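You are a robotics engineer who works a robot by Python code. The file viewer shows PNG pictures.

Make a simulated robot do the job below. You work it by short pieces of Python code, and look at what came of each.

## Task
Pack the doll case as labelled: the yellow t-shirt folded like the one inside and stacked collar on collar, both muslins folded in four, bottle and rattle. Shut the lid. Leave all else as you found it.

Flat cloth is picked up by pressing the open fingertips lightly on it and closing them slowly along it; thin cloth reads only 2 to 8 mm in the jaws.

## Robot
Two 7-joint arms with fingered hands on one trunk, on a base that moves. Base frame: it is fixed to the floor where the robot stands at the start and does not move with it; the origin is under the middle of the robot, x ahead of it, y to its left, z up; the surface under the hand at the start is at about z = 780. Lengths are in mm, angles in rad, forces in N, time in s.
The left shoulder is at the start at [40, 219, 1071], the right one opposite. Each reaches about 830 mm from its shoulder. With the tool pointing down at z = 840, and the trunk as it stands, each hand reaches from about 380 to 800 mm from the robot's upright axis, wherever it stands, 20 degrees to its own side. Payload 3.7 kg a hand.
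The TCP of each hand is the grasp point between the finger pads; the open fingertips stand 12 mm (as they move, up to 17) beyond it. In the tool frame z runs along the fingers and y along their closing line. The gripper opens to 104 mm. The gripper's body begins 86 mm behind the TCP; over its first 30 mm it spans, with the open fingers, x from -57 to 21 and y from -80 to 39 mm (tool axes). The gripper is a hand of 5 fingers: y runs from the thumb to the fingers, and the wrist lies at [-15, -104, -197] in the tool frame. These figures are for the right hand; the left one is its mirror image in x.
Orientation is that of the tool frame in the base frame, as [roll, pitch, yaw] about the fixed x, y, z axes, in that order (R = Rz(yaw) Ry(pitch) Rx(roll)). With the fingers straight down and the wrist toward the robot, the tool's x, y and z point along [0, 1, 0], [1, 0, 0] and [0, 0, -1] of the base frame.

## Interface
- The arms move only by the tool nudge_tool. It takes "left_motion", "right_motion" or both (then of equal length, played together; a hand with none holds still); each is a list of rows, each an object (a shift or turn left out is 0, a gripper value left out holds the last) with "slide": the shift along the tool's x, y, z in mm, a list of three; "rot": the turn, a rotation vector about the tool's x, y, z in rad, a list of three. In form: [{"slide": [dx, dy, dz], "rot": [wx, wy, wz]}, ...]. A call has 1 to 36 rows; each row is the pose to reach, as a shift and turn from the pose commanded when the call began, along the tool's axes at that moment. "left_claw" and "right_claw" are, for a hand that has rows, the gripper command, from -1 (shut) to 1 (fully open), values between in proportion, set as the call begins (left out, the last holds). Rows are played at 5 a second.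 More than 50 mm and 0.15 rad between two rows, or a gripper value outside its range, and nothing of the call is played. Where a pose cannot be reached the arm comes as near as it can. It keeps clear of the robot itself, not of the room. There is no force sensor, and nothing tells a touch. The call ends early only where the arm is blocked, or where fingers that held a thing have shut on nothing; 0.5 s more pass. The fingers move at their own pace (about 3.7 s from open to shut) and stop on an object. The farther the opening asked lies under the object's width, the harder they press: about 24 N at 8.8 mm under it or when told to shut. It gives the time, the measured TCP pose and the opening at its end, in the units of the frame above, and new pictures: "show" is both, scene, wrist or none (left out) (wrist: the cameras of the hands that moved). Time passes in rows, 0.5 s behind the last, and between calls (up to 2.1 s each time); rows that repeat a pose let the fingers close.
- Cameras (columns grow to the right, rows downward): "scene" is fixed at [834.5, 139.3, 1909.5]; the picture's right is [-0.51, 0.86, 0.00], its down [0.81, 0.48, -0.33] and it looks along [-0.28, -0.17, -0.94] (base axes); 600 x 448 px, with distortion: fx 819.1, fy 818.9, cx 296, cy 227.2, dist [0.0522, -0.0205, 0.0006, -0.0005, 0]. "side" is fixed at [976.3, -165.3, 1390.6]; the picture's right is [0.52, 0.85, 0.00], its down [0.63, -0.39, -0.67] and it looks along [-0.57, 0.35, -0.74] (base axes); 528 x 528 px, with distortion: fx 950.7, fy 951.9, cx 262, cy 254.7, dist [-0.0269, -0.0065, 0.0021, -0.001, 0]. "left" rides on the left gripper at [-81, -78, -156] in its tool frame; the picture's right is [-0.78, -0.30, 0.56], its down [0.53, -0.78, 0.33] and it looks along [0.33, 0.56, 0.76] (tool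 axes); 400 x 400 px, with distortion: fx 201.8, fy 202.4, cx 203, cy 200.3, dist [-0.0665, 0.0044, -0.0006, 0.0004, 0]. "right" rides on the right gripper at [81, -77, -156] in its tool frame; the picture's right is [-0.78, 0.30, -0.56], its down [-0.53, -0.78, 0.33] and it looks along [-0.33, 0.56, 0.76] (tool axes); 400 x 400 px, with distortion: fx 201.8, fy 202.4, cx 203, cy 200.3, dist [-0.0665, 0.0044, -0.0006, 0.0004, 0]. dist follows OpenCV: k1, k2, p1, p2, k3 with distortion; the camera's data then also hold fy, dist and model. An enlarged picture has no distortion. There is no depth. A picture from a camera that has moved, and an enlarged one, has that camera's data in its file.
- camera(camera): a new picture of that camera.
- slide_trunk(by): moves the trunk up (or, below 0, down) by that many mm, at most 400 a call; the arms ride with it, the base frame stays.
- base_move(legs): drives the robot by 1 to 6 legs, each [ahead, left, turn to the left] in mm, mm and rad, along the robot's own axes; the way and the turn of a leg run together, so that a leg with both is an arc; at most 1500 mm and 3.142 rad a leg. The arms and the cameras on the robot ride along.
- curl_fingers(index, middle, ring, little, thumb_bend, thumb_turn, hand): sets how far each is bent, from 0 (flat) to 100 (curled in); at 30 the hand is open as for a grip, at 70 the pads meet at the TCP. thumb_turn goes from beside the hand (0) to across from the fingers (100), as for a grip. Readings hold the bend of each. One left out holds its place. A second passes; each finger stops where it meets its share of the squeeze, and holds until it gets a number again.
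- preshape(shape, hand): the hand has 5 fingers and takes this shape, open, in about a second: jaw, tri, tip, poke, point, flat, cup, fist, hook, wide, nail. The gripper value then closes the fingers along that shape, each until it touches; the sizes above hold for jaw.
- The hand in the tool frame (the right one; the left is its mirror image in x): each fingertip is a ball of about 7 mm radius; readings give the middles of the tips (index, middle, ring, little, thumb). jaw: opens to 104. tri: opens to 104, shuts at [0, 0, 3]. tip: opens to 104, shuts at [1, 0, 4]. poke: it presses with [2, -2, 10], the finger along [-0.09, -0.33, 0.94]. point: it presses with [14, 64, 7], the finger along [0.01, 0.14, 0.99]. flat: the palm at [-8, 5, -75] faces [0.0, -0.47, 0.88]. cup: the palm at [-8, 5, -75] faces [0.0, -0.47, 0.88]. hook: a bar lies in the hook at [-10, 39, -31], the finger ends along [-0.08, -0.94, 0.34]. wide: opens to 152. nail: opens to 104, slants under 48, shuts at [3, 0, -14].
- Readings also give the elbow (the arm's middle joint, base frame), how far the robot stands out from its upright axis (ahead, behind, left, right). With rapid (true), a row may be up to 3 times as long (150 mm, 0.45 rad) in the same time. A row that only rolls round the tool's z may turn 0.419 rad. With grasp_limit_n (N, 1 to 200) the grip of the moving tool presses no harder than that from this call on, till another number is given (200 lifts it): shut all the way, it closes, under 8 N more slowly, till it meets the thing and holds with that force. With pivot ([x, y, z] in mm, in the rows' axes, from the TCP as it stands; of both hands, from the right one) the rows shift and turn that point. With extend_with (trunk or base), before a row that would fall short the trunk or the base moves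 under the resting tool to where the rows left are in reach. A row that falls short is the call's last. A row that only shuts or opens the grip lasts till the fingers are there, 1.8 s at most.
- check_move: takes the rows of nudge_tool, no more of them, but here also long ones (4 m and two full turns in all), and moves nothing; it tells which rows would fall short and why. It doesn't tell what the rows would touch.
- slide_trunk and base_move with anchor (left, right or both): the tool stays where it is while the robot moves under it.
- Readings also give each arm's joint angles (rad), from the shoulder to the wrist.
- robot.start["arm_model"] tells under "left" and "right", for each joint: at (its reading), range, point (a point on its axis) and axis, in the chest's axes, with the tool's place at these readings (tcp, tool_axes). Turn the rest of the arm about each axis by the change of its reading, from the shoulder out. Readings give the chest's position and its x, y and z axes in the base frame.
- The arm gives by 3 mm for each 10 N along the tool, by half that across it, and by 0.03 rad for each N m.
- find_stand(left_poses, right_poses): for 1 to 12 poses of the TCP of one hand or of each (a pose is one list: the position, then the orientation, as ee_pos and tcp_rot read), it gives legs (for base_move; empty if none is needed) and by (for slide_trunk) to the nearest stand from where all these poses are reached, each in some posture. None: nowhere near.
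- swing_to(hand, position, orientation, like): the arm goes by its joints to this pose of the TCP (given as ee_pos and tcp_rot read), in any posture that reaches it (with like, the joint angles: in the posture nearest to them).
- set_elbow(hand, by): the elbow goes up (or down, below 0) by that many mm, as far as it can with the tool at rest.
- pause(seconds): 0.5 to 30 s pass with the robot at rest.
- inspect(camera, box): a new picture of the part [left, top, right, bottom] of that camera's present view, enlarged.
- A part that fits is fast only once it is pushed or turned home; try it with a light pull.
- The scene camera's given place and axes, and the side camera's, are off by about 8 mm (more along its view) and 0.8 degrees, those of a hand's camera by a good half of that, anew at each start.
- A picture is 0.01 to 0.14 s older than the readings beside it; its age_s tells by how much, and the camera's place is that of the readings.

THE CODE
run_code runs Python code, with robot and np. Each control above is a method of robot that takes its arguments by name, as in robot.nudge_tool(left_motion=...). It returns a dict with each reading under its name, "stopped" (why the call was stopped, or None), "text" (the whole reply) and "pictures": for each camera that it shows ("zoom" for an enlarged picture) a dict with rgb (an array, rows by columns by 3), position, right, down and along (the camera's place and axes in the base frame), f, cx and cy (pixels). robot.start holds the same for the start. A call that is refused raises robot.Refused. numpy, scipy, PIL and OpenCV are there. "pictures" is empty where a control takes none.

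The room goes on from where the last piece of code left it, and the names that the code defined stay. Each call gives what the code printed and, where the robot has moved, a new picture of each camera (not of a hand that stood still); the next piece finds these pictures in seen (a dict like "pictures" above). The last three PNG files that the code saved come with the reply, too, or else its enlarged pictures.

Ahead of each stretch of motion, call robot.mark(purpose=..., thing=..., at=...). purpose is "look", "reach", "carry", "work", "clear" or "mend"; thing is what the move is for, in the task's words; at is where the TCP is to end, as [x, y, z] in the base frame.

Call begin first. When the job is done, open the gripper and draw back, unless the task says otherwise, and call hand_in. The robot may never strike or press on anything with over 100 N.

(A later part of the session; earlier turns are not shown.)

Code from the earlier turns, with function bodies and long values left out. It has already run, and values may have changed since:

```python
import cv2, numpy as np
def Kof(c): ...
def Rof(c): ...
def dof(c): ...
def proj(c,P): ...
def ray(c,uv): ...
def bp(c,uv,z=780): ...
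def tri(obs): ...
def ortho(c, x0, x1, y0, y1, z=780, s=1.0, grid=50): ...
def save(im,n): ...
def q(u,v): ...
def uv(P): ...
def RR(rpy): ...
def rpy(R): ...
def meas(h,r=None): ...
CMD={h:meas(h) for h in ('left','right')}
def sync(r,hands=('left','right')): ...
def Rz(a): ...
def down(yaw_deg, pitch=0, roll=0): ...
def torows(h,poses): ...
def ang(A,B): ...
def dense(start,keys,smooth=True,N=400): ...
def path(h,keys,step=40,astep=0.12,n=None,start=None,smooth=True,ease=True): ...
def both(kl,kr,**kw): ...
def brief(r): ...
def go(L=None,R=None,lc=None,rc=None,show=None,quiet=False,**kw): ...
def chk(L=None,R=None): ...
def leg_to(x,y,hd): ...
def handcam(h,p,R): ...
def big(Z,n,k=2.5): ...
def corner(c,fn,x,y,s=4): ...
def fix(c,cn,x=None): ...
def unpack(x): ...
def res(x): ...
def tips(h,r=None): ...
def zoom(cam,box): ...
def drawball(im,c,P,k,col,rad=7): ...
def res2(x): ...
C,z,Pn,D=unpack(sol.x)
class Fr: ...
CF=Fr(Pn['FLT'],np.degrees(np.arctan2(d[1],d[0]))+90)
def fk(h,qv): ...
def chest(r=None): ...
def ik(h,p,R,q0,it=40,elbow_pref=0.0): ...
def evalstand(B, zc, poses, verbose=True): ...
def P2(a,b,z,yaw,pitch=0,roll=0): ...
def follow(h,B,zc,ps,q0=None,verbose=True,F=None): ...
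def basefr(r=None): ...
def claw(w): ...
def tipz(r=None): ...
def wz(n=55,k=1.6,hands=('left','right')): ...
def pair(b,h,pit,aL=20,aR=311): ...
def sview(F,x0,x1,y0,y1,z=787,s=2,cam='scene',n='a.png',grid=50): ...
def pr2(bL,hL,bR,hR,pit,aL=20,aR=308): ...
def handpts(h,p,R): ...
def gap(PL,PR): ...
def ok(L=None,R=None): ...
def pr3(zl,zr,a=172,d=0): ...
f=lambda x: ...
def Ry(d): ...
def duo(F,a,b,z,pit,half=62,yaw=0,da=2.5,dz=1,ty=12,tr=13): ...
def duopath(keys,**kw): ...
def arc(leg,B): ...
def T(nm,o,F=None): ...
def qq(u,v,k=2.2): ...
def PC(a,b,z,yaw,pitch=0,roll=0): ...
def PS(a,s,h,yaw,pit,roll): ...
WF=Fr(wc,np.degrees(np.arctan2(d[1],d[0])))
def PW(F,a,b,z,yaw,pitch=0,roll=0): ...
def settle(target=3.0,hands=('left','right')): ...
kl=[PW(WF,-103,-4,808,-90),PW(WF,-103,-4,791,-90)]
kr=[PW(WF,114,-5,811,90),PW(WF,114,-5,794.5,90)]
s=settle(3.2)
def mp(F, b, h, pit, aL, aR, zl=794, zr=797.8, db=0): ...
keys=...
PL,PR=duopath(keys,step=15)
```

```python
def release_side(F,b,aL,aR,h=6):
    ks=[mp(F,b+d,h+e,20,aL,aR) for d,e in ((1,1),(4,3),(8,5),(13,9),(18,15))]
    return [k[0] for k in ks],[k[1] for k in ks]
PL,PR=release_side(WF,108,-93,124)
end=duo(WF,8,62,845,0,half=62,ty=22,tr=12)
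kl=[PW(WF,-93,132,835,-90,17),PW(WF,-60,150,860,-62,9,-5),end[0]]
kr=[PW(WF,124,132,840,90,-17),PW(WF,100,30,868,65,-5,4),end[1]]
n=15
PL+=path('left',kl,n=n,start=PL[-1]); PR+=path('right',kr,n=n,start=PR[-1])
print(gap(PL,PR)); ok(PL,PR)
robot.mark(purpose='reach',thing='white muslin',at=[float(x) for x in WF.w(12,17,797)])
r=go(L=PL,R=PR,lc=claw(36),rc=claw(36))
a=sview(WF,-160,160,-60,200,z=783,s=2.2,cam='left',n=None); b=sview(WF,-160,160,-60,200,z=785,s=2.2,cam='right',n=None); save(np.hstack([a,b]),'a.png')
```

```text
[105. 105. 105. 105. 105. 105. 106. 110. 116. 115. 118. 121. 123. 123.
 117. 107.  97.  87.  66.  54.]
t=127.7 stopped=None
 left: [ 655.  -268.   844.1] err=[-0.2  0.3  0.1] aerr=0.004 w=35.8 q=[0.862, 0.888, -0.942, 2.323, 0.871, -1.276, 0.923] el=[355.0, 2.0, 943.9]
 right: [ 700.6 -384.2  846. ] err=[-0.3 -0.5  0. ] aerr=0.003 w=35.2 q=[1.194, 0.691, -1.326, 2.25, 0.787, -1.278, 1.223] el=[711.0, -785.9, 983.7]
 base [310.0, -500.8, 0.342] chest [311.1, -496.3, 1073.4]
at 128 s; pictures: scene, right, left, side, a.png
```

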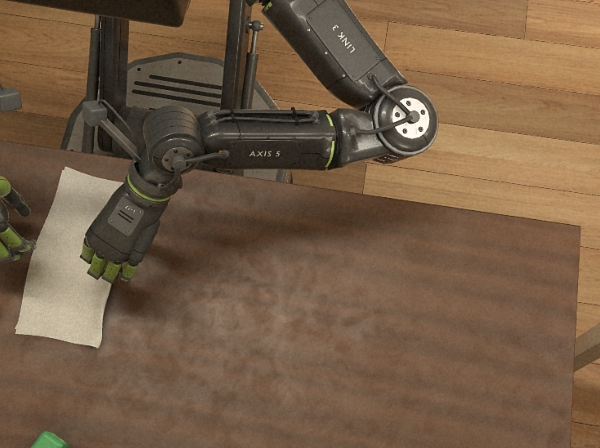

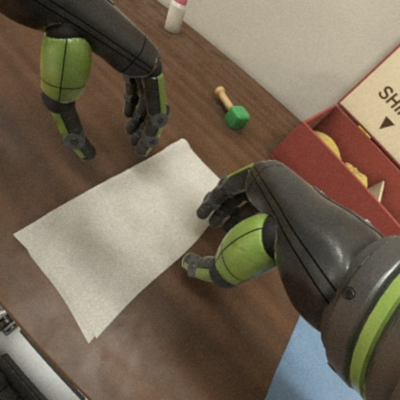

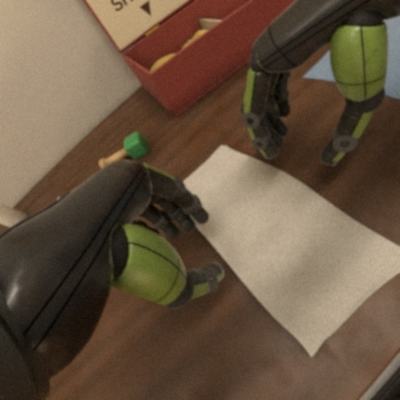

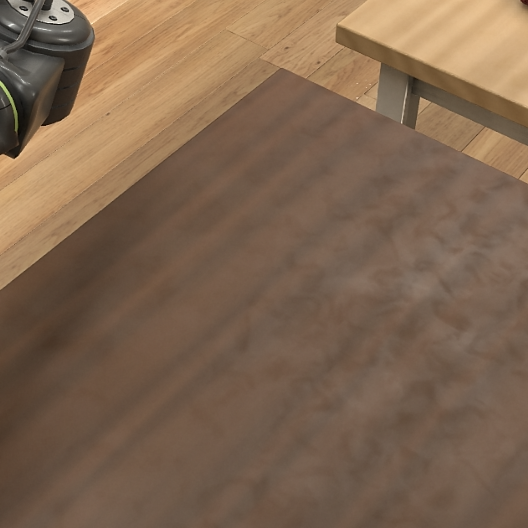

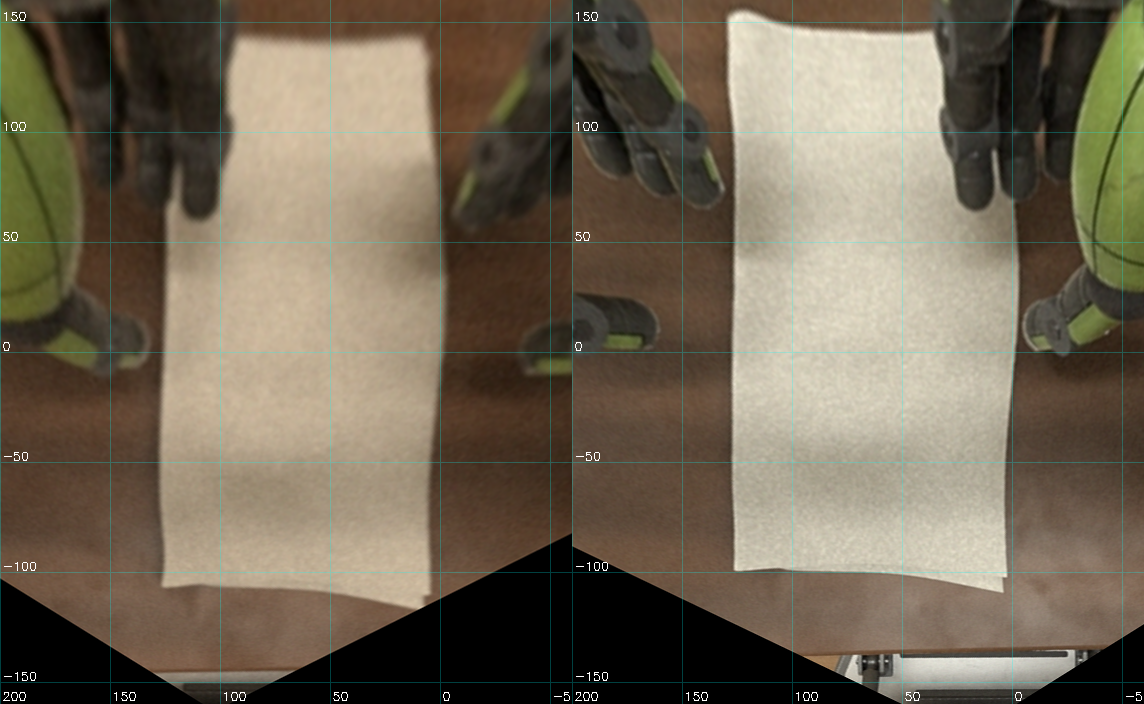

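```python
def g2(F,aL,bL,zl,aR,bR,zr,ty=23,tr=12.5): return PW(F,aL,bL,zl,-ty,4,-tr),PW(F,aR,bR,zr,ty,4,tr)
keys=[g2(WF,18,113,815,20,19,817),g2(WF,19,110,803,21,22,805),g2(WF,19,110,792.5,21,22,794.5)]
PL,PR=duopath(keys,step=13); print(gap(PL,PR)); ok(PL,PR)
r=go(L=PL,R=PR); tipz(); wz(70); big(zoom('scene',[0,60,200,360]),'c.png',1.6)
```

```text
[49. 41. 34. 28. 26. 26.]
t=129.2 stopped=None
 left: [ 672.  -277.7  795.9] err=[-0.6 -0.6  3.4] aerr=0.004 w=35.8 q=[0.763, 0.838, -1.002, 2.224, 0.738, -1.152, 0.876] el=[353.0, -11.1, 919.1]
 right: [ 703.8 -359.2  799.2] err=[0.2 0.2 4.7] aerr=0.005 w=35.8 q=[1.108, 0.625, -1.4, 2.145, 0.634, -1.182, 1.223] el=[706.1, -768.9, 957.1]
 base [310.0, -500.8, 0.342] chest [309.9, -496.8, 1073.3]
  left tips z-7 [788.  784.4 784.5 793.7 785. ] bend [56.0, 56.0, 57.0, 56.0, 56.0, 100.0] tool [[-6.2, 24.9, 4.2], [11.5, 24.8, 3.9], [-0.1, -25.6, 2.1]]
  right tips z-7 [791.4 787.4 787.  797.4 786.9] bend [56.0, 56.0, 56.0, 57.0, 57.0, 100.0] tool [[5.5, 25.7, 3.9], [-11.4, 24.6, 4.2], [-0.6, -25.4, 3.4]]
at 129 s; pictures: scene, right, left, side, left.png, right.png, c.png
```

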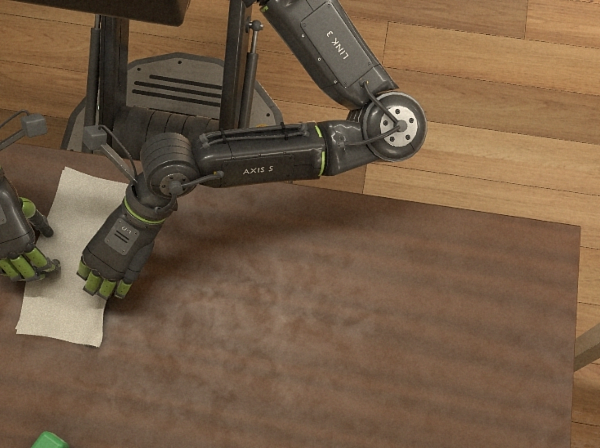

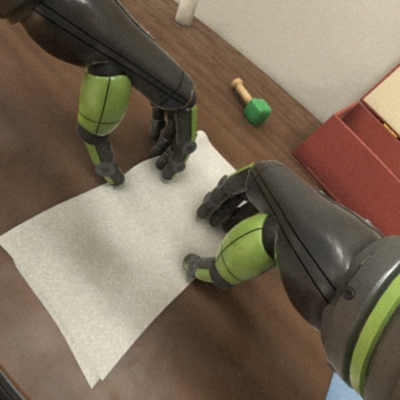

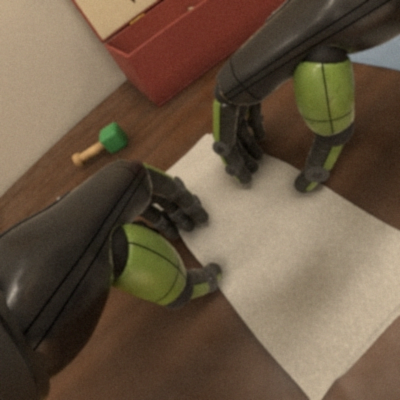

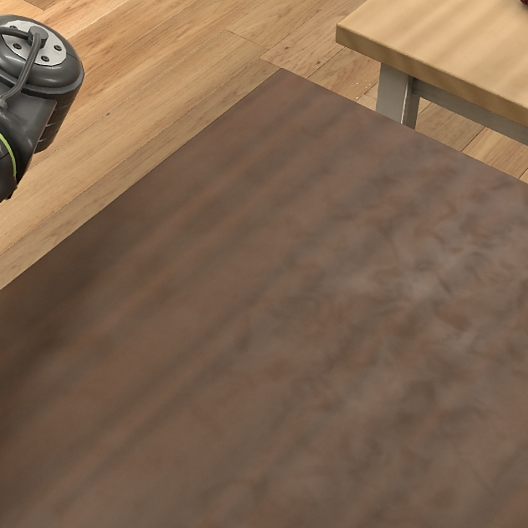

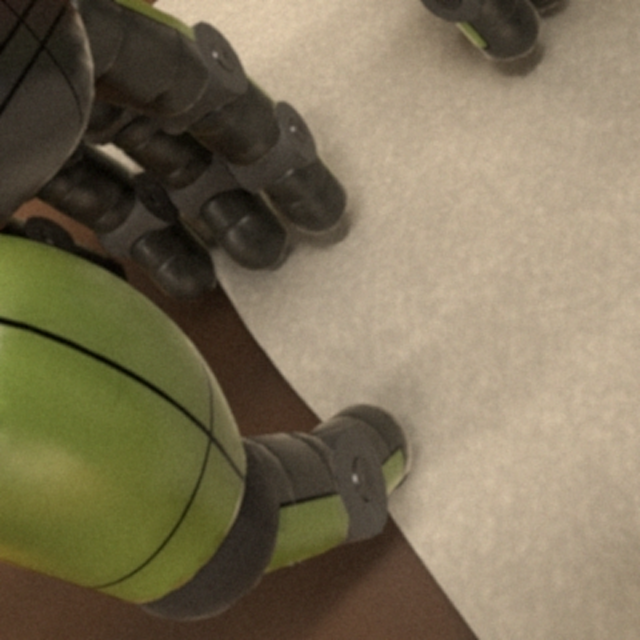

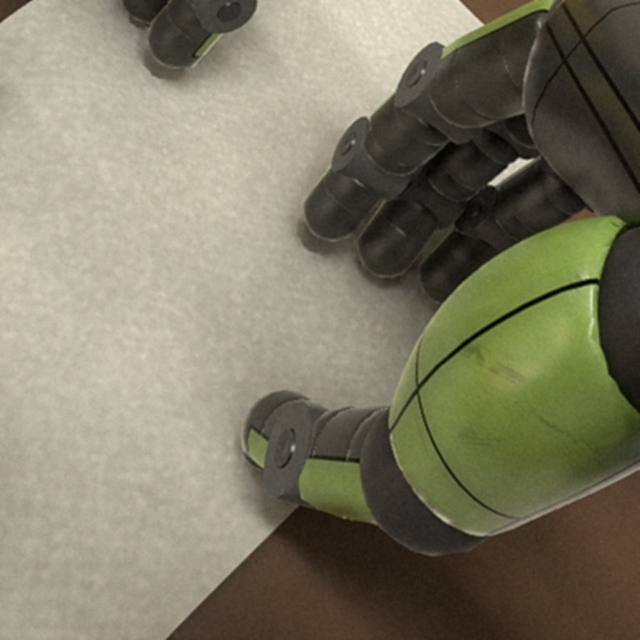

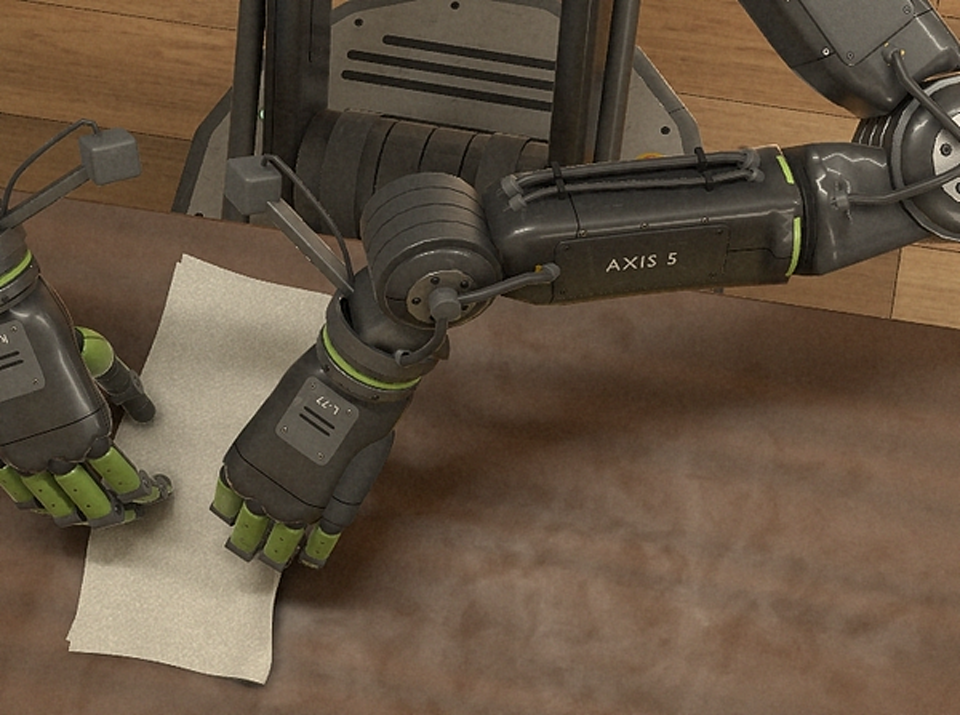

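```python
s=settle(3.5)
robot.mark(purpose='work',thing='white muslin',at=[float(x) for x in s['right'][0]])
r=go(L=[s['left']]*9,R=[s['right']]*9,lc=-1,rc=-1); tipz(); wz(100); big(zoom('scene',[0,130,170,360]),'c.png',1.4)
```

```text
left give 3.4
right give 4.7
t=131.5 stopped=None
 left: [ 673.6 -278.1  795.6] err=[ 1.  -1.   3.2] aerr=0.008 w=0.0 q=[0.763, 0.834, -1.002, 2.224, 0.733, -1.148, 0.878] el=[354.0, -11.0, 918.1]
 right: [ 703.  -358.2  798.2] err=[-0.6  1.2  2.5] aerr=0.003 w=0.0 q=[1.105, 0.623, -1.401, 2.147, 0.628, -1.176, 1.225] el=[706.0, -768.1, 955.9]
 base [310.0, -500.9, 0.342] chest [310.6, -496.3, 1072.9]
  left tips z-7 [785.8 786.4 783.  792.4 784.7] bend [68.0, 71.0, 72.0, 72.0, 70.0, 100.0] tool [[-6.4, 3.6, 4.6], [9.4, 5.2, 0.6], [-0.2, -9.8, 3.3]]
  right tips z-7 [787.7 787.7 787.4 794.4 786.8] bend [66.0, 70.0, 73.0, 72.0, 70.0, 100.0] tool [[4.9, 7.0, 5.2], [-11.1, 7.3, 1.7], [-1.2, -4.1, 3.9]]
at 132 s; pictures: scene, right, left, side, left.png, right.png, c.png
```

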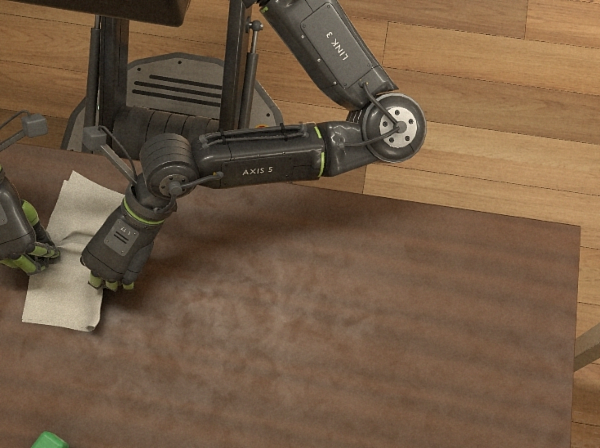

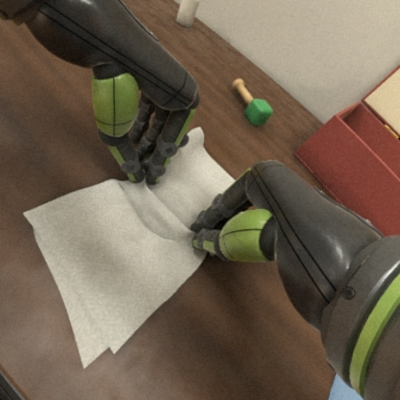

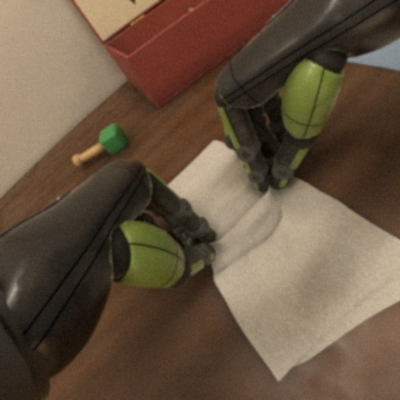

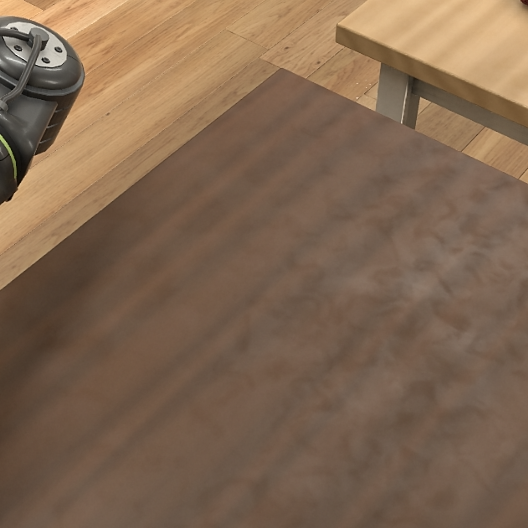

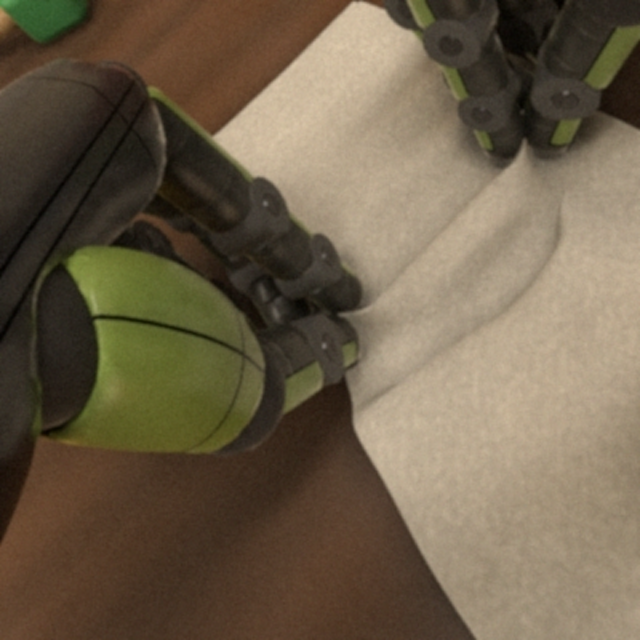

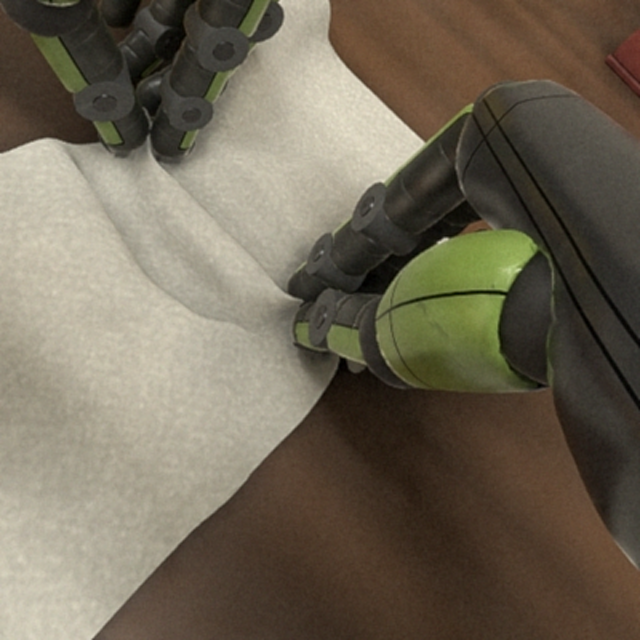

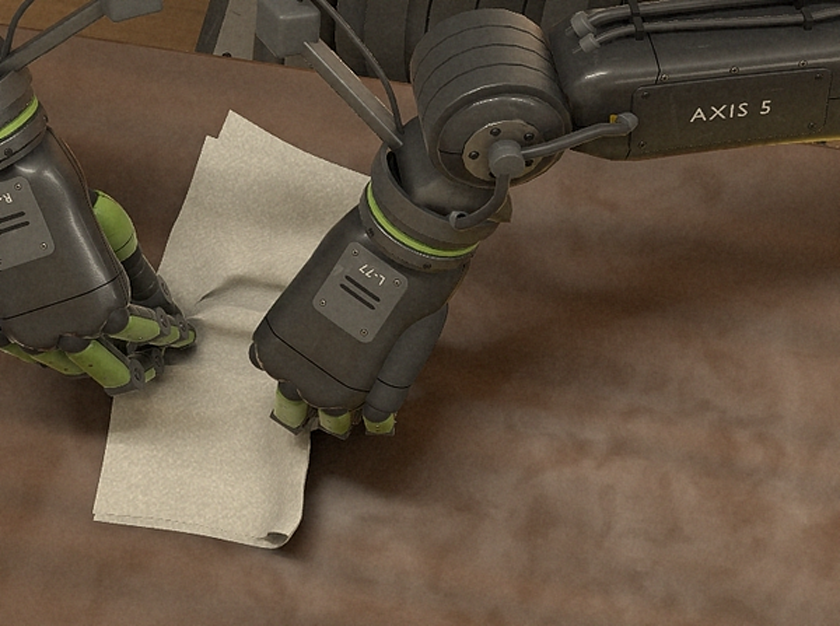

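```python
keys=[g2(WF,19,110,803,21,22,805),g2(WF,19,111,820,21,21,823),g2(WF,19,112,850,21,20,853)]
PL,PR=duopath(keys,step=13); ok(PL,PR)
robot.mark(purpose='carry',thing='white muslin',at=[float(x) for x in CF.w(80,-365,835)])
r=go(L=PL,R=PR); wz(140); big(zoom('scene',[0,130,170,360]),'c.png',1.4)
```

```text
t=133.3 stopped=None
 left: [ 671.8 -275.6  850.2] err=[-0.1 -0.4  0.2] aerr=0.003 w=0.0 q=[0.883, 0.834, -0.935, 2.276, 0.878, -1.281, 0.895] el=[370.0, -5.0, 938.9]
 right: [ 704.3 -360.5  853. ] err=[0.1 0.8 0. ] aerr=0.000 w=0.0 q=[1.225, 0.627, -1.335, 2.194, 0.787, -1.265, 1.222] el=[717.9, -764.9, 987.0]
 base [310.0, -500.8, 0.342] chest [311.4, -495.9, 1072.8]
at 133 s; pictures: scene, right, left, side, left.png, right.png, c.png
```

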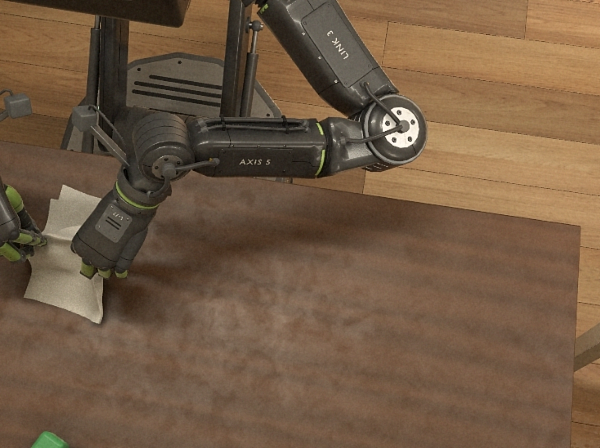

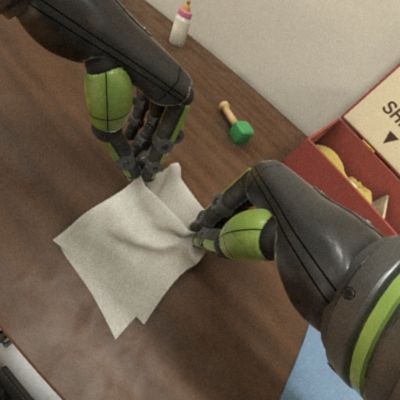

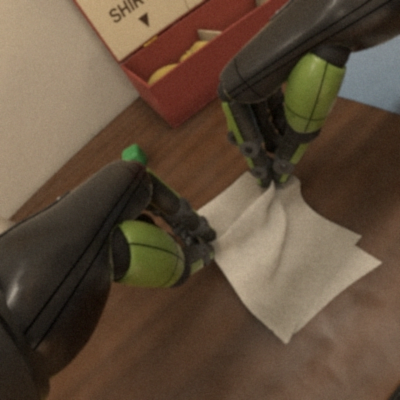

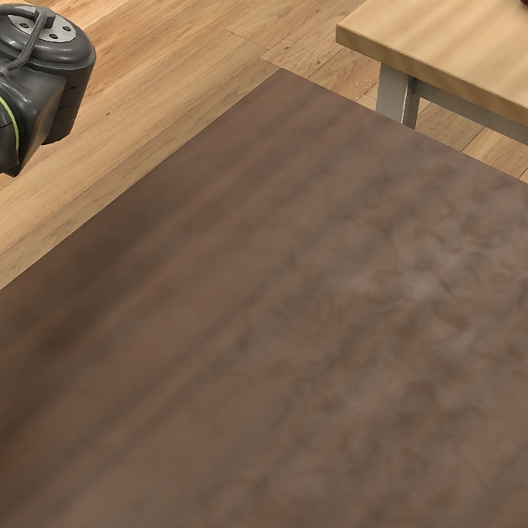

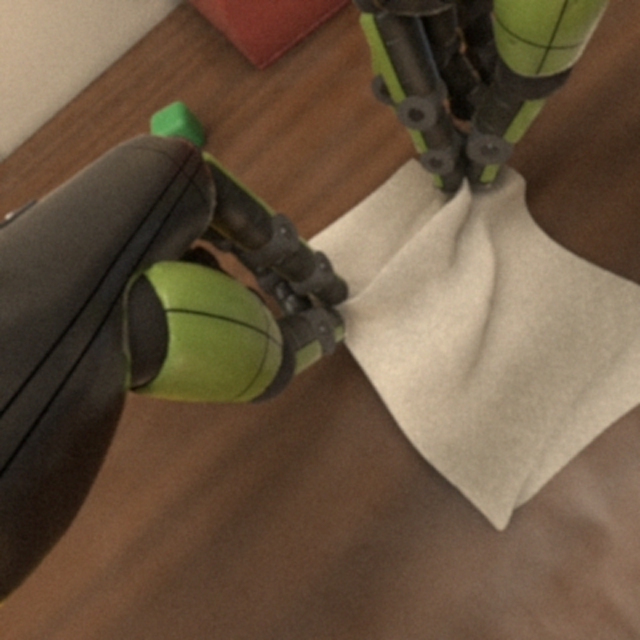

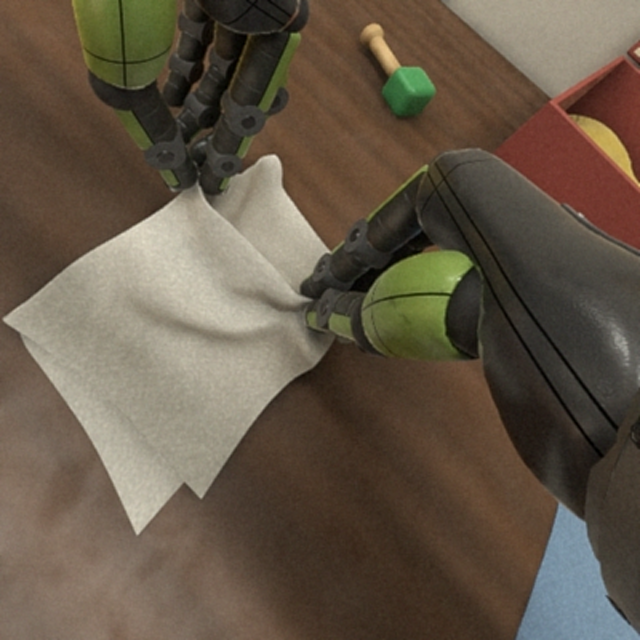

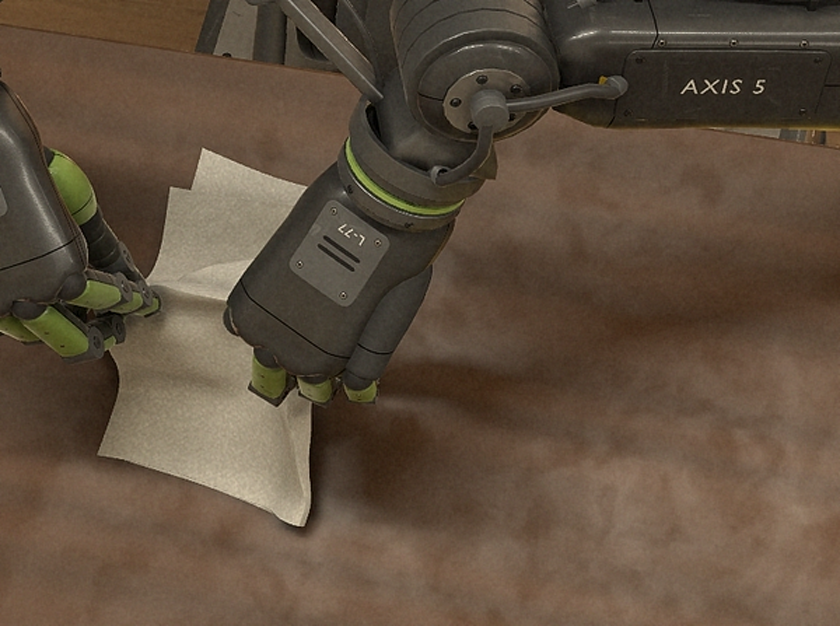

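```python
keys=[g2(WF,19,112,890,21,20,893),g2(WF,25,112,935,27,20,938,ty=21,tr=12)]
PL,PR=duopath(keys,step=18); ok(PL,PR)
r=go(L=PL,R=PR); wz(110); big(zoom('scene',[0,130,170,360]),'c.png',1.4)
```

```text
t=135.1 stopped=None
 left: [ 676.6 -273.4  935.6] err=[-1.  -0.2  0.6] aerr=0.003 w=0.0 q=[1.121, 0.778, -0.864, 2.267, 1.073, -1.482, 0.963] el=[409.0, -3.9, 982.1]
 right: [ 709.3 -358.8  937.8] err=[-0.6  0.5 -0.2] aerr=0.006 w=0.0 q=[1.41, 0.585, -1.216, 2.176, 1.016, -1.41, 1.236] el=[731.0, -749.0, 1035.9]
 base [310.0, -500.8, 0.342] chest [311.5, -495.8, 1072.3]
at 135 s; pictures: scene, right, left, side, left.png, right.png, c.png
```

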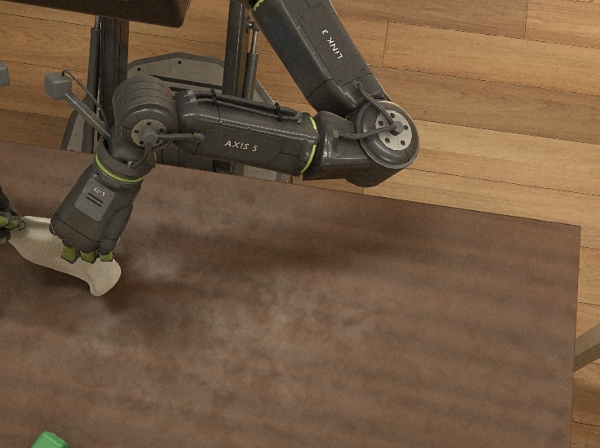

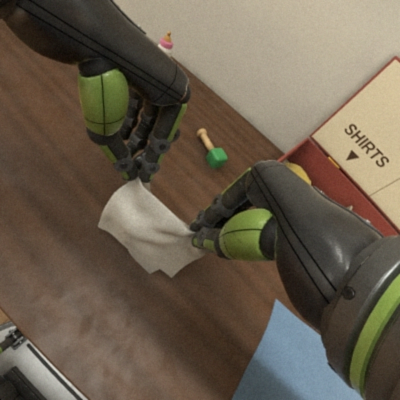

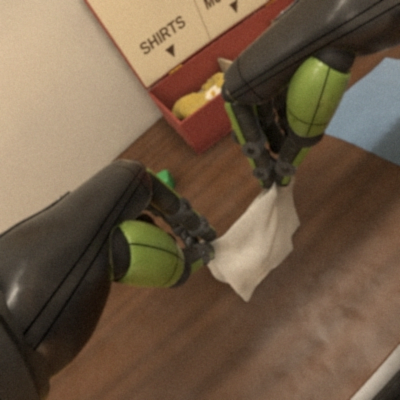

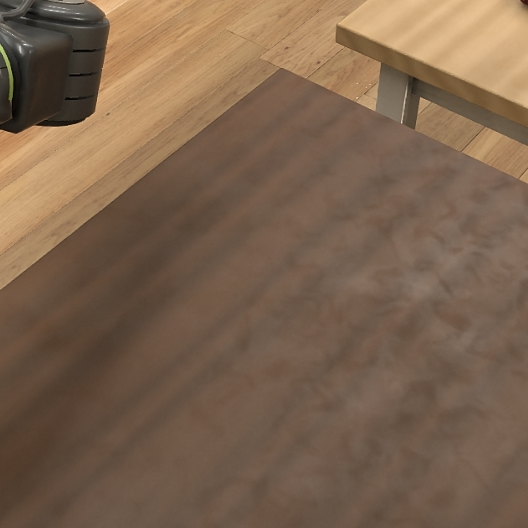

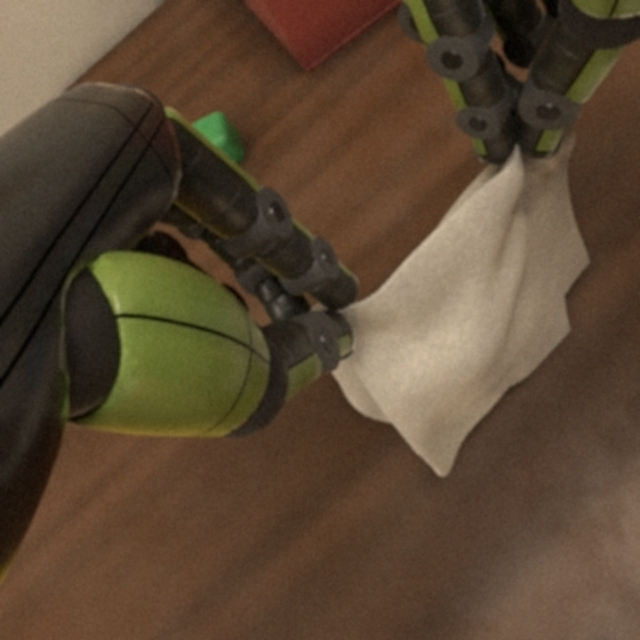

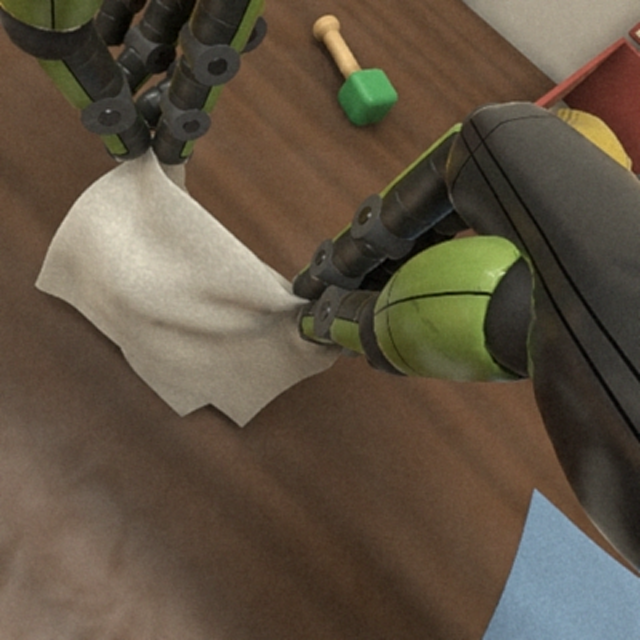

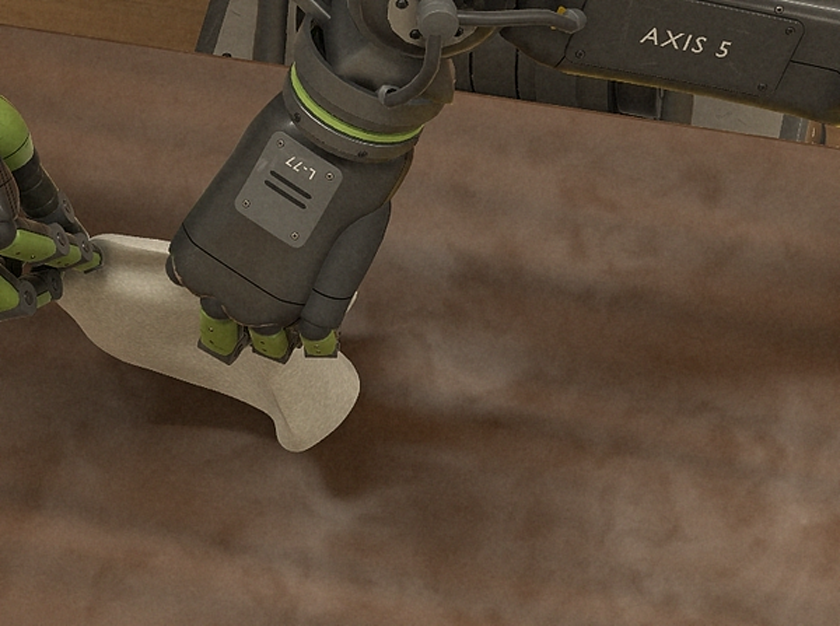

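```python
b3=Pn['b2']+Pn['b4']-Pn['b1']; bc=np.mean([Pn['b1'],Pn['b2'],b3,Pn['b4']],0)
d1=Pn['b2']-Pn['b1']; d2=Pn['b1']-Pn['b4']
BF=Fr(bc,(np.degrees(np.arctan2(d1[1],d1[0]))+np.degrees(np.arctan2(d2[1],d2[0]))-90)/2); print(BF.o,BF.deg,BF.l(CF.w(115,-320,0)))
def duo2(F,a,b,z,pit,half=46,yaw=0,ty=21,tr=12): return duo(F,a,b,z,pit+1,half=half,yaw=yaw,da=1,dz=1.5,ty=ty,tr=tr)
Bt=Fr(BF.w(-392,-22,0),BF.deg-2); print(uv(Bt.o),CF.l(Bt.o))
for k in (duo2(CF,178,-320,915,28),duo2(CF,80,-320,835,15)):
    follow('left',Bt,1071,[k[0]],F=CF); follow('right',Bt,1071,[k[1]],F=CF)
B=basefr()
PL,PR=duopath([duo2(B,480,35,990,6,yaw=-2),duo2(B,560,10,1018,12,yaw=-5)],step=26); print(gap(PL,PR)); ok(PL,PR)
r=go(L=PL,R=PR,quiet=True)
r=robot.base_move(legs=[leg_to(Bt.o[0],Bt.o[1],np.radians(Bt.deg))]); sync(r); brief(r); print(BF.l(basefr().o),basefr().deg-BF.deg,[CF.l(CMD[h][0]).round(0) for h in CMD])
```

```text
[ 794.34786404 -654.48171802    0.        ] 19.896377349593195 [351.89673678 -42.63515344   0.        ]
[ 107. -911.] [-623.15256343 -414.54606103    0.        ]
l [ 177. -274.  914.] err 36.1 marg 0.34 reach 611 [ 1.45 -0.06 -0.91  0.2   1.66 -0.54 -0.82] el [ 353.  185. 1048.] wr [ 643.  139. 1037.]
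r [ 179. -366.  916.] err 0.0 marg 0.50 reach 595 [ 1.41  0.1  -1.23  0.59  0.92 -0.47  0.33] el [ 353. -232. 1029.] wr [ 624. -121. 1036.]
l [  79. -274.  834.] err 0.0 marg 0.70 reach 560 [ 1.19  0.3  -1.04  0.96  1.13 -0.72  0.  ] el [328. 296. 966.] wr [589. 164. 987.]
r [  81. -366.  836.] err 0.0 marg 0.72 reach 537 [ 1.26  0.32 -1.27  1.13  0.74 -0.75  0.71] el [ 332. -300.  982.] wr [ 558. -113.  990.]
[20. 19. 18. 18. 18. 18. 18. 18.]
t=140.4 stopped=None
 left: [ 951.6 -582.3 1016.6] err=[0. 0. 0.] aerr=0.000 w=0.0 q=[1.33, 0.529, -0.873, 1.759, 1.021, -1.34, 0.595] el=[622.0, -357.9, 1015.9]
 right: [ 974.2 -670.7 1019.5] err=[0. 0. 0.] aerr=0.000 w=0.0 q=[1.55, 0.567, -1.176, 1.819, 0.983, -1.297, 0.958] el=[850.0, -1062.2, 1072.0]
 base [433.4, -806.8, 0.312] chest [435.5, -803.5, 1069.8]
[-391.23973101  -20.38853748    0.        ] -2.0200941415115103 [array([ -71., -291., 1017.]), array([ -66., -383., 1020.])]
at 141 s; pictures: scene, right, left, side
```

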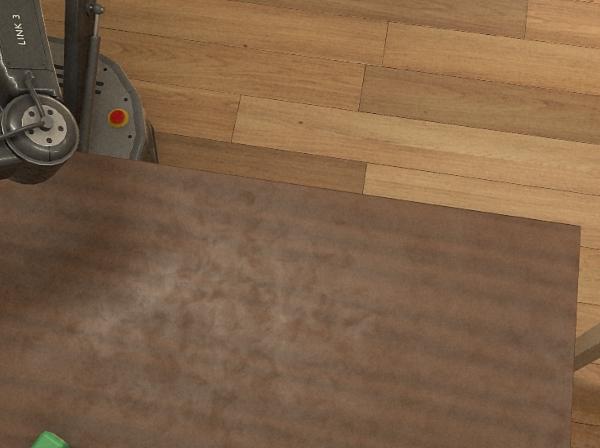

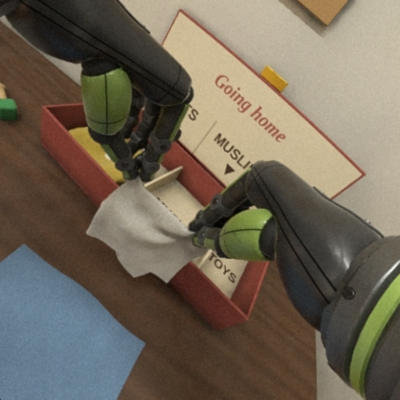

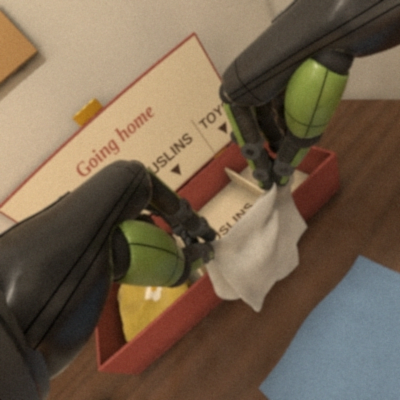

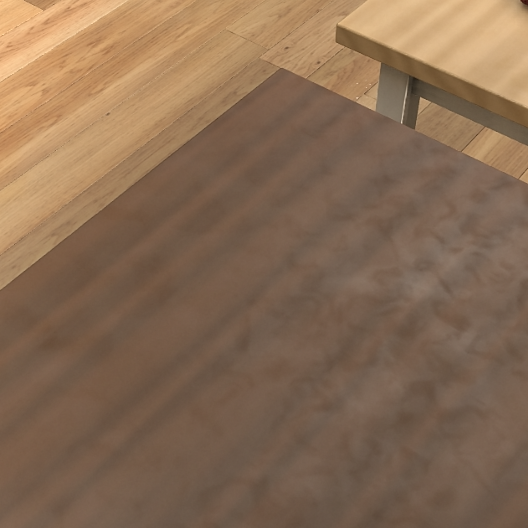

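```python
S7=dict(seen); cl=fix(seen['left'],'left'); cr=fix(seen['right'],'right')
T('FLT',[(cr,(41,106)),(cl,(99,369))]); T('FRT',[(cr,(248,320)),(cl,(334,151))]); T('lidTR',[(cr,(365,173)),(cl,(194,33))]); T('tab',[(cr,(274,79)),(cl,(88,112))])
print('D1T',CF.l(bp(cr,(181,167),839)).round(0),'D2T',CF.l(bp(cl,(225,168),839)).round(0))
B=basefr()
for k in (duo2(CF,60,-320,1010,25,yaw=4),duo2(CF,140,-320,965,36,yaw=4),duo2(CF,168,-320,912,40,yaw=4),duo2(CF,120,-320,870,30,yaw=4),duo2(CF,78,-320,835,15,yaw=4)):
    follow('left',B,1071,[k[0]],F=CF); follow('right',B,1071,[k[1]],F=CF)
a=ortho(CF.cam(cl),-40,300,-540,-150,z=839,s=1.6); b=ortho(CF.cam(cr),-40,300,-540,-150,z=839,s=1.6); save(np.hstack([a,b]),'a.png')
```

```text
FLT [ -7.7 -18.8 890.1] [0.2 0.2]
FRT [   7.1 -537.9  881.1] [2.7 2.7]
lidTR [ 231.6 -515.7 1119.1] [3.5 3.5]
tab [ 260.8 -272.6 1129.1] [1.6 1.6]
D1T [ 233. -224.  839.] D2T [ 232. -425.  839.]
l [  56. -274. 1008.] err 0.0 marg 0.82 reach 503 [ 1.35  0.42 -0.96  1.34  0.9  -0.94  0.36] el [ 330.  332. 1017.] wr [ 533.  157. 1136.]
r [  64. -366. 1012.] err 0.0 marg 0.82 reach 498 [ 1.48  0.42 -1.2   1.37  0.82 -0.91  0.68] el [ 335. -330. 1053.] wr [ 522. -120. 1139.]
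l [ 136. -274.  964.] err 0.0 marg 0.67 reach 558 [ 1.29  0.27 -0.98  0.98  0.86 -0.53  0.14] el [340. 287. 997.] wr [ 591.  149. 1058.]
r [ 144. -366.  966.] err 0.0 marg 0.71 reach 549 [ 1.38  0.3  -1.21  1.04  0.63 -0.54  0.59] el [ 342. -297. 1020.] wr [ 580. -129. 1061.]
l [ 164. -274.  910.] err 0.0 marg 0.59 reach 585 [ 1.28  0.18 -1.1   0.72  1.06 -0.26 -0.07] el [342. 259. 989.] wr [613. 146. 992.]
r [ 172. -366.  914.] err 0.0 marg 0.62 reach 575 [ 1.31  0.22 -1.24  0.83  0.49 -0.31  0.64] el [ 343. -271.  997.] wr [ 601. -132.  996.]
l [ 116. -274.  868.] err 0.0 marg 0.69 reach 556 [ 1.16  0.29 -1.02  0.99  0.84 -0.49  0.17] el [326. 292. 959.] wr [582. 151. 982.]
r [ 124. -366.  872.] err 0.0 marg 0.71 reach 547 [ 1.25  0.31 -1.24  1.06  0.57 -0.51  0.66] el [ 332. -298.  980.] wr [ 571. -127.  985.]
l [  74. -274.  834.] err 0.0 marg 0.72 reach 548 [ 1.15  0.31 -1.02  1.05  0.96 -0.74  0.19] el [323. 301. 957.] wr [576. 154. 986.]
r [  82. -366.  836.] err 0.0 marg 0.73 reach 541 [ 1.25  0.33 -1.25  1.1   0.85 -0.71  0.56] el [ 331. -303.  982.] wr [ 564. -124.  990.]
at 141 s; pictures: a.png
```

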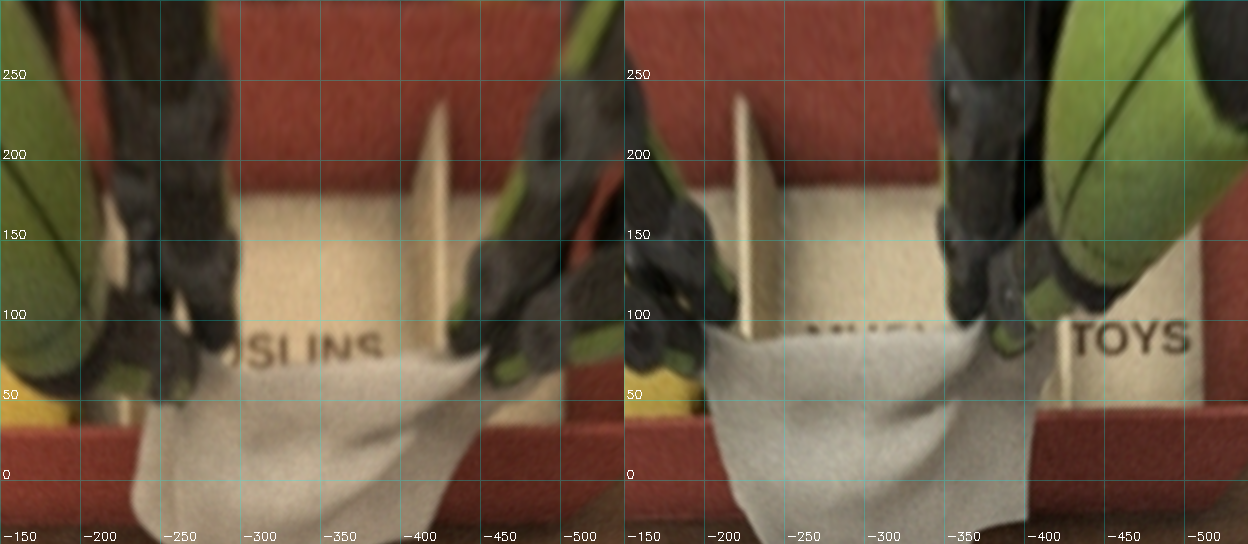

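```python
def hand2(h,p,R,w=0):
    m=1 if h=='right' else -1; S=[]
    def chain(pts):
        for (c0,r0),(c1,r1) in zip(pts[:-1],pts[1:]):
            for t in (0,.33,.66): S.append((np.array(c0)*(1-t)+np.array(c1)*t,r0*(1-t)+r1*t))
        S.append((np.array(pts[-1][0]),pts[-1][1]))
    for x,x2,dz in ((6,12,0),(-11,-8,0),(-27,-28,-4)):
        chain([((x,6+w/2,4+dz),7),((x,20+.42*w,-9+dz),9),(((x+x2)/2,32+.28*w,-33+dz),11),((x2,25,-75),12)])
    chain([((-42,10+w/2,-12),7),((-44,22+.4*w,-22),8),((-46,31+.25*w,-42),10),((-46,20,-80),12)])
    chain([((0,-8-w/2,3),7),((0,-24-.36*w,-15),10),((0,-42-.12*w,-50),16),((0,-48,-88),21)])
    chain([((-15,-5,-85),36),((-15,-40,-115),40),((-15,-71,-153),42),((-15,-104,-197),50)])
    chain([((30,-74,-154),10),((81,-77,-156),24)])
    return np.array([p+R@(c*[m,1,1]) for c,_ in S]),np.array([r_ for _,r_ in S])
BOX={'front':((0,8),(-528,-4),(780,877)),'back':((230,237),(-528,-4),(780,877)),'left':((0,237),(-12,-4),(780,877)),'right':((0,237),(-528,-520),(780,877)),
     'd1':((0,237),(-229,-222),(780,841)),'d2':((0,237),(-428,-421),(780,841)),'lid':((238,262),(-528,-4),(877,1120))}
def clear(h,pose,w=0):
    P,rr=hand2(h,pose[0],pose[1],w); Pl=np.array([CF.l(x) for x in P]); out={}
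    for k,bx in BOX.items():
        lo=np.array([b[0] for b in bx]); hi=np.array([b[1] for b in bx])
        out[k]=(np.linalg.norm(np.maximum(0,np.maximum(lo-Pl,Pl-hi)),axis=1)-rr).min()
    k=min(out,key=out.get); return k,round(float(out[k]))
for a,z,p in ((170,915,37),(135,878,32),(108,855,25),(88,840,18),(78,830,12),(78,820,8),(78,812,5)):
    k=duo2(CF,a,-325,z,p,yaw=3); print(a,z,p,[clear(h,k[i],w) for w in (0,20) for i,h in enumerate(('left','right'))])
```

```text
170 915 37 [('lid', 45), ('lid', 34), ('lid', 39), ('lid', 28)]
135 878 32 [('d1', 41), ('d2', 42), ('d1', 38), ('d2', 38)]
108 855 25 [('front', 16), ('d2', 26), ('front', 15), ('front', 25)]
88 840 18 [('front', 1), ('front', 10), ('front', 0), ('front', 10)]
78 830 12 [('front', -5), ('front', 5), ('front', -6), ('front', 4)]
78 820 8 [('front', -5), ('front', 6), ('front', -6), ('front', 5)]
78 812 5 [('front', -3), ('d2', 5), ('front', -3), ('front', 7)]
at 141 s; pictures: none, as the robot has not moved
```

```python
Bt=Fr(BF.w(-364,-22,0),BF.deg-6)
for k in (duo2(CF,192,-325,915,33,yaw=1),duo2(CF,92,-325,815,5,yaw=1)):
    follow('left',Bt,1071,[k[0]],F=CF); follow('right',Bt,1071,[k[1]],F=CF)
follow('right',Bt,1071,[PW(BF,-103,0,797,90),PW(BF,-90,30,915,90),PW(BF,-70,-110,803,90,20),g2(BF,40,-20,795,40,-108,797)[1]],F=BF)
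follow('left',Bt,1071,[PW(BF,110,0,797,-90),PW(BF,120,30,915,-90),PW(BF,143,-110,803,-90,-20),g2(BF,40,-20,795,40,-108,797)[0]],F=BF)
robot.mark(purpose='carry',thing='white muslin',at=[float(x) for x in CF.w(92,-371,816)])
r=robot.base_move(legs=[leg_to(Bt.o[0],Bt.o[1],np.radians(Bt.deg))]); sync(r); print(BF.l(basefr().o),basefr().deg-BF.deg,[CF.l(CMD[h][0]).round(0) for h in CMD])
assert not r['stopped']
PL,PR=duopath([duo2(CF,50,-335,1016,20,yaw=2),duo2(CF,140,-325,985,29,yaw=1),duo2(CF,188,-325,935,33,yaw=1)],step=24); print(gap(PL,PR).min()); ok(PL,PR)
r=go(L=PL,R=PR); wz(130)
```

```text
l [ 190. -279.  914.] err 0.0 marg 0.65 reach 582 [ 1.27  0.25 -0.95  0.76  1.14 -0.46 -0.2 ] el [339. 282. 991.] wr [ 617.  190. 1018.]
r [ 194. -371.  916.] err 0.0 marg 0.49 reach 588 [ 1.38  0.09 -1.26  0.68  0.79 -0.4   0.44] el [ 351. -227. 1018.] wr [ 610.  -88. 1021.]
l [  90. -279.  814.] err 0.0 marg 0.76 reach 555 [ 1.16  0.36 -1.    1.    1.12 -0.88  0.11] el [321. 316. 963.] wr [586. 193. 987.]
r [  94. -371.  816.] err 0.0 marg 0.59 reach 563 [ 1.28  0.18 -1.25  0.93  1.02 -0.81  0.47] el [ 342. -259.  988.] wr [579. -85. 991.]
r [-103.    0.  797.] err 0.0 marg 0.86 reach 304 [ 1.17  0.46 -1.49  2.24  1.19 -1.07  0.07] el [ 309. -343.  960.] wr [280. -53. 994.]
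r [-90.  30. 915.] err 0.0 marg 0.73 reach 323 [ 1.47  0.33 -1.33  2.16  1.51 -1.16  0.16] el [ 344. -302. 1045.] wr [ 290.  -22. 1112.]
r [ -70. -110.  803.] err 0.0 marg 1.07 reach 316 [ 0.83  0.99 -1.15  2.19  1.79 -0.82 -0.83] el [ 184. -474.  949.] wr [ 331. -220.  953.]
r [  40. -108.  797.] err 0.0 marg 0.86 reach 317 [ 0.88  0.74 -1.13  2.19  0.75 -1.15  0.88] el [ 233. -420.  921.] wr [ 333. -150.  979.]
l [110.  -0. 797.] err 0.0 marg 0.82 reach 441 [ 1.08  0.64 -1.12  1.66  1.54 -1.19 -0.6 ] el [276. 394. 954.] wr [470. 177. 994.]
l [120.  30. 915.] err 0.0 marg 0.66 reach 441 [ 1.33  0.71 -1.1   1.66  1.76 -1.35 -0.56] el [ 286.  411. 1021.] wr [ 477.  208. 1112.]
l [ 143. -110.  803.] err 0.0 marg 0.52 reach 534 [ 1.39  0.12 -1.43  1.15  1.49 -1.34 -0.46] el [ 351.  236. 1018.] wr [ 522.   -2. 1024.]
l [ 40. -20. 795.] err 0.0 marg 0.76 reach 294 [ 1.    0.74 -1.33  2.27  0.57 -1.25  1.27] el [249. 420. 943.] wr [303. 133. 977.]
[-360.47883457  -17.37734991    0.        ] -6.259981825479603 [array([ -37., -327., 1016.]), array([ -38., -418., 1019.])]
17.0
t=147.4 stopped=None
 left: [1201.8 -521.3  934.2] err=[-0.  -0.3  0.7] aerr=0.004 w=0.0 q=[1.269, 0.257, -0.878, 0.838, 1.021, -0.543, -0.124] el=[721.0, -438.1, 989.0]
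 right: [1223.  -610.1  937. ] err=[0.1 0.5 0.5] aerr=0.001 w=0.0 q=[1.412, 0.134, -1.265, 0.78, 0.764, -0.459, 0.49] el=[860.9, -946.0, 1024.9]
 base [461.2, -793.5, 0.238] chest [462.5, -794.6, 1069.0]
at 147 s; pictures: scene, right, left, side, left.png, right.png
```

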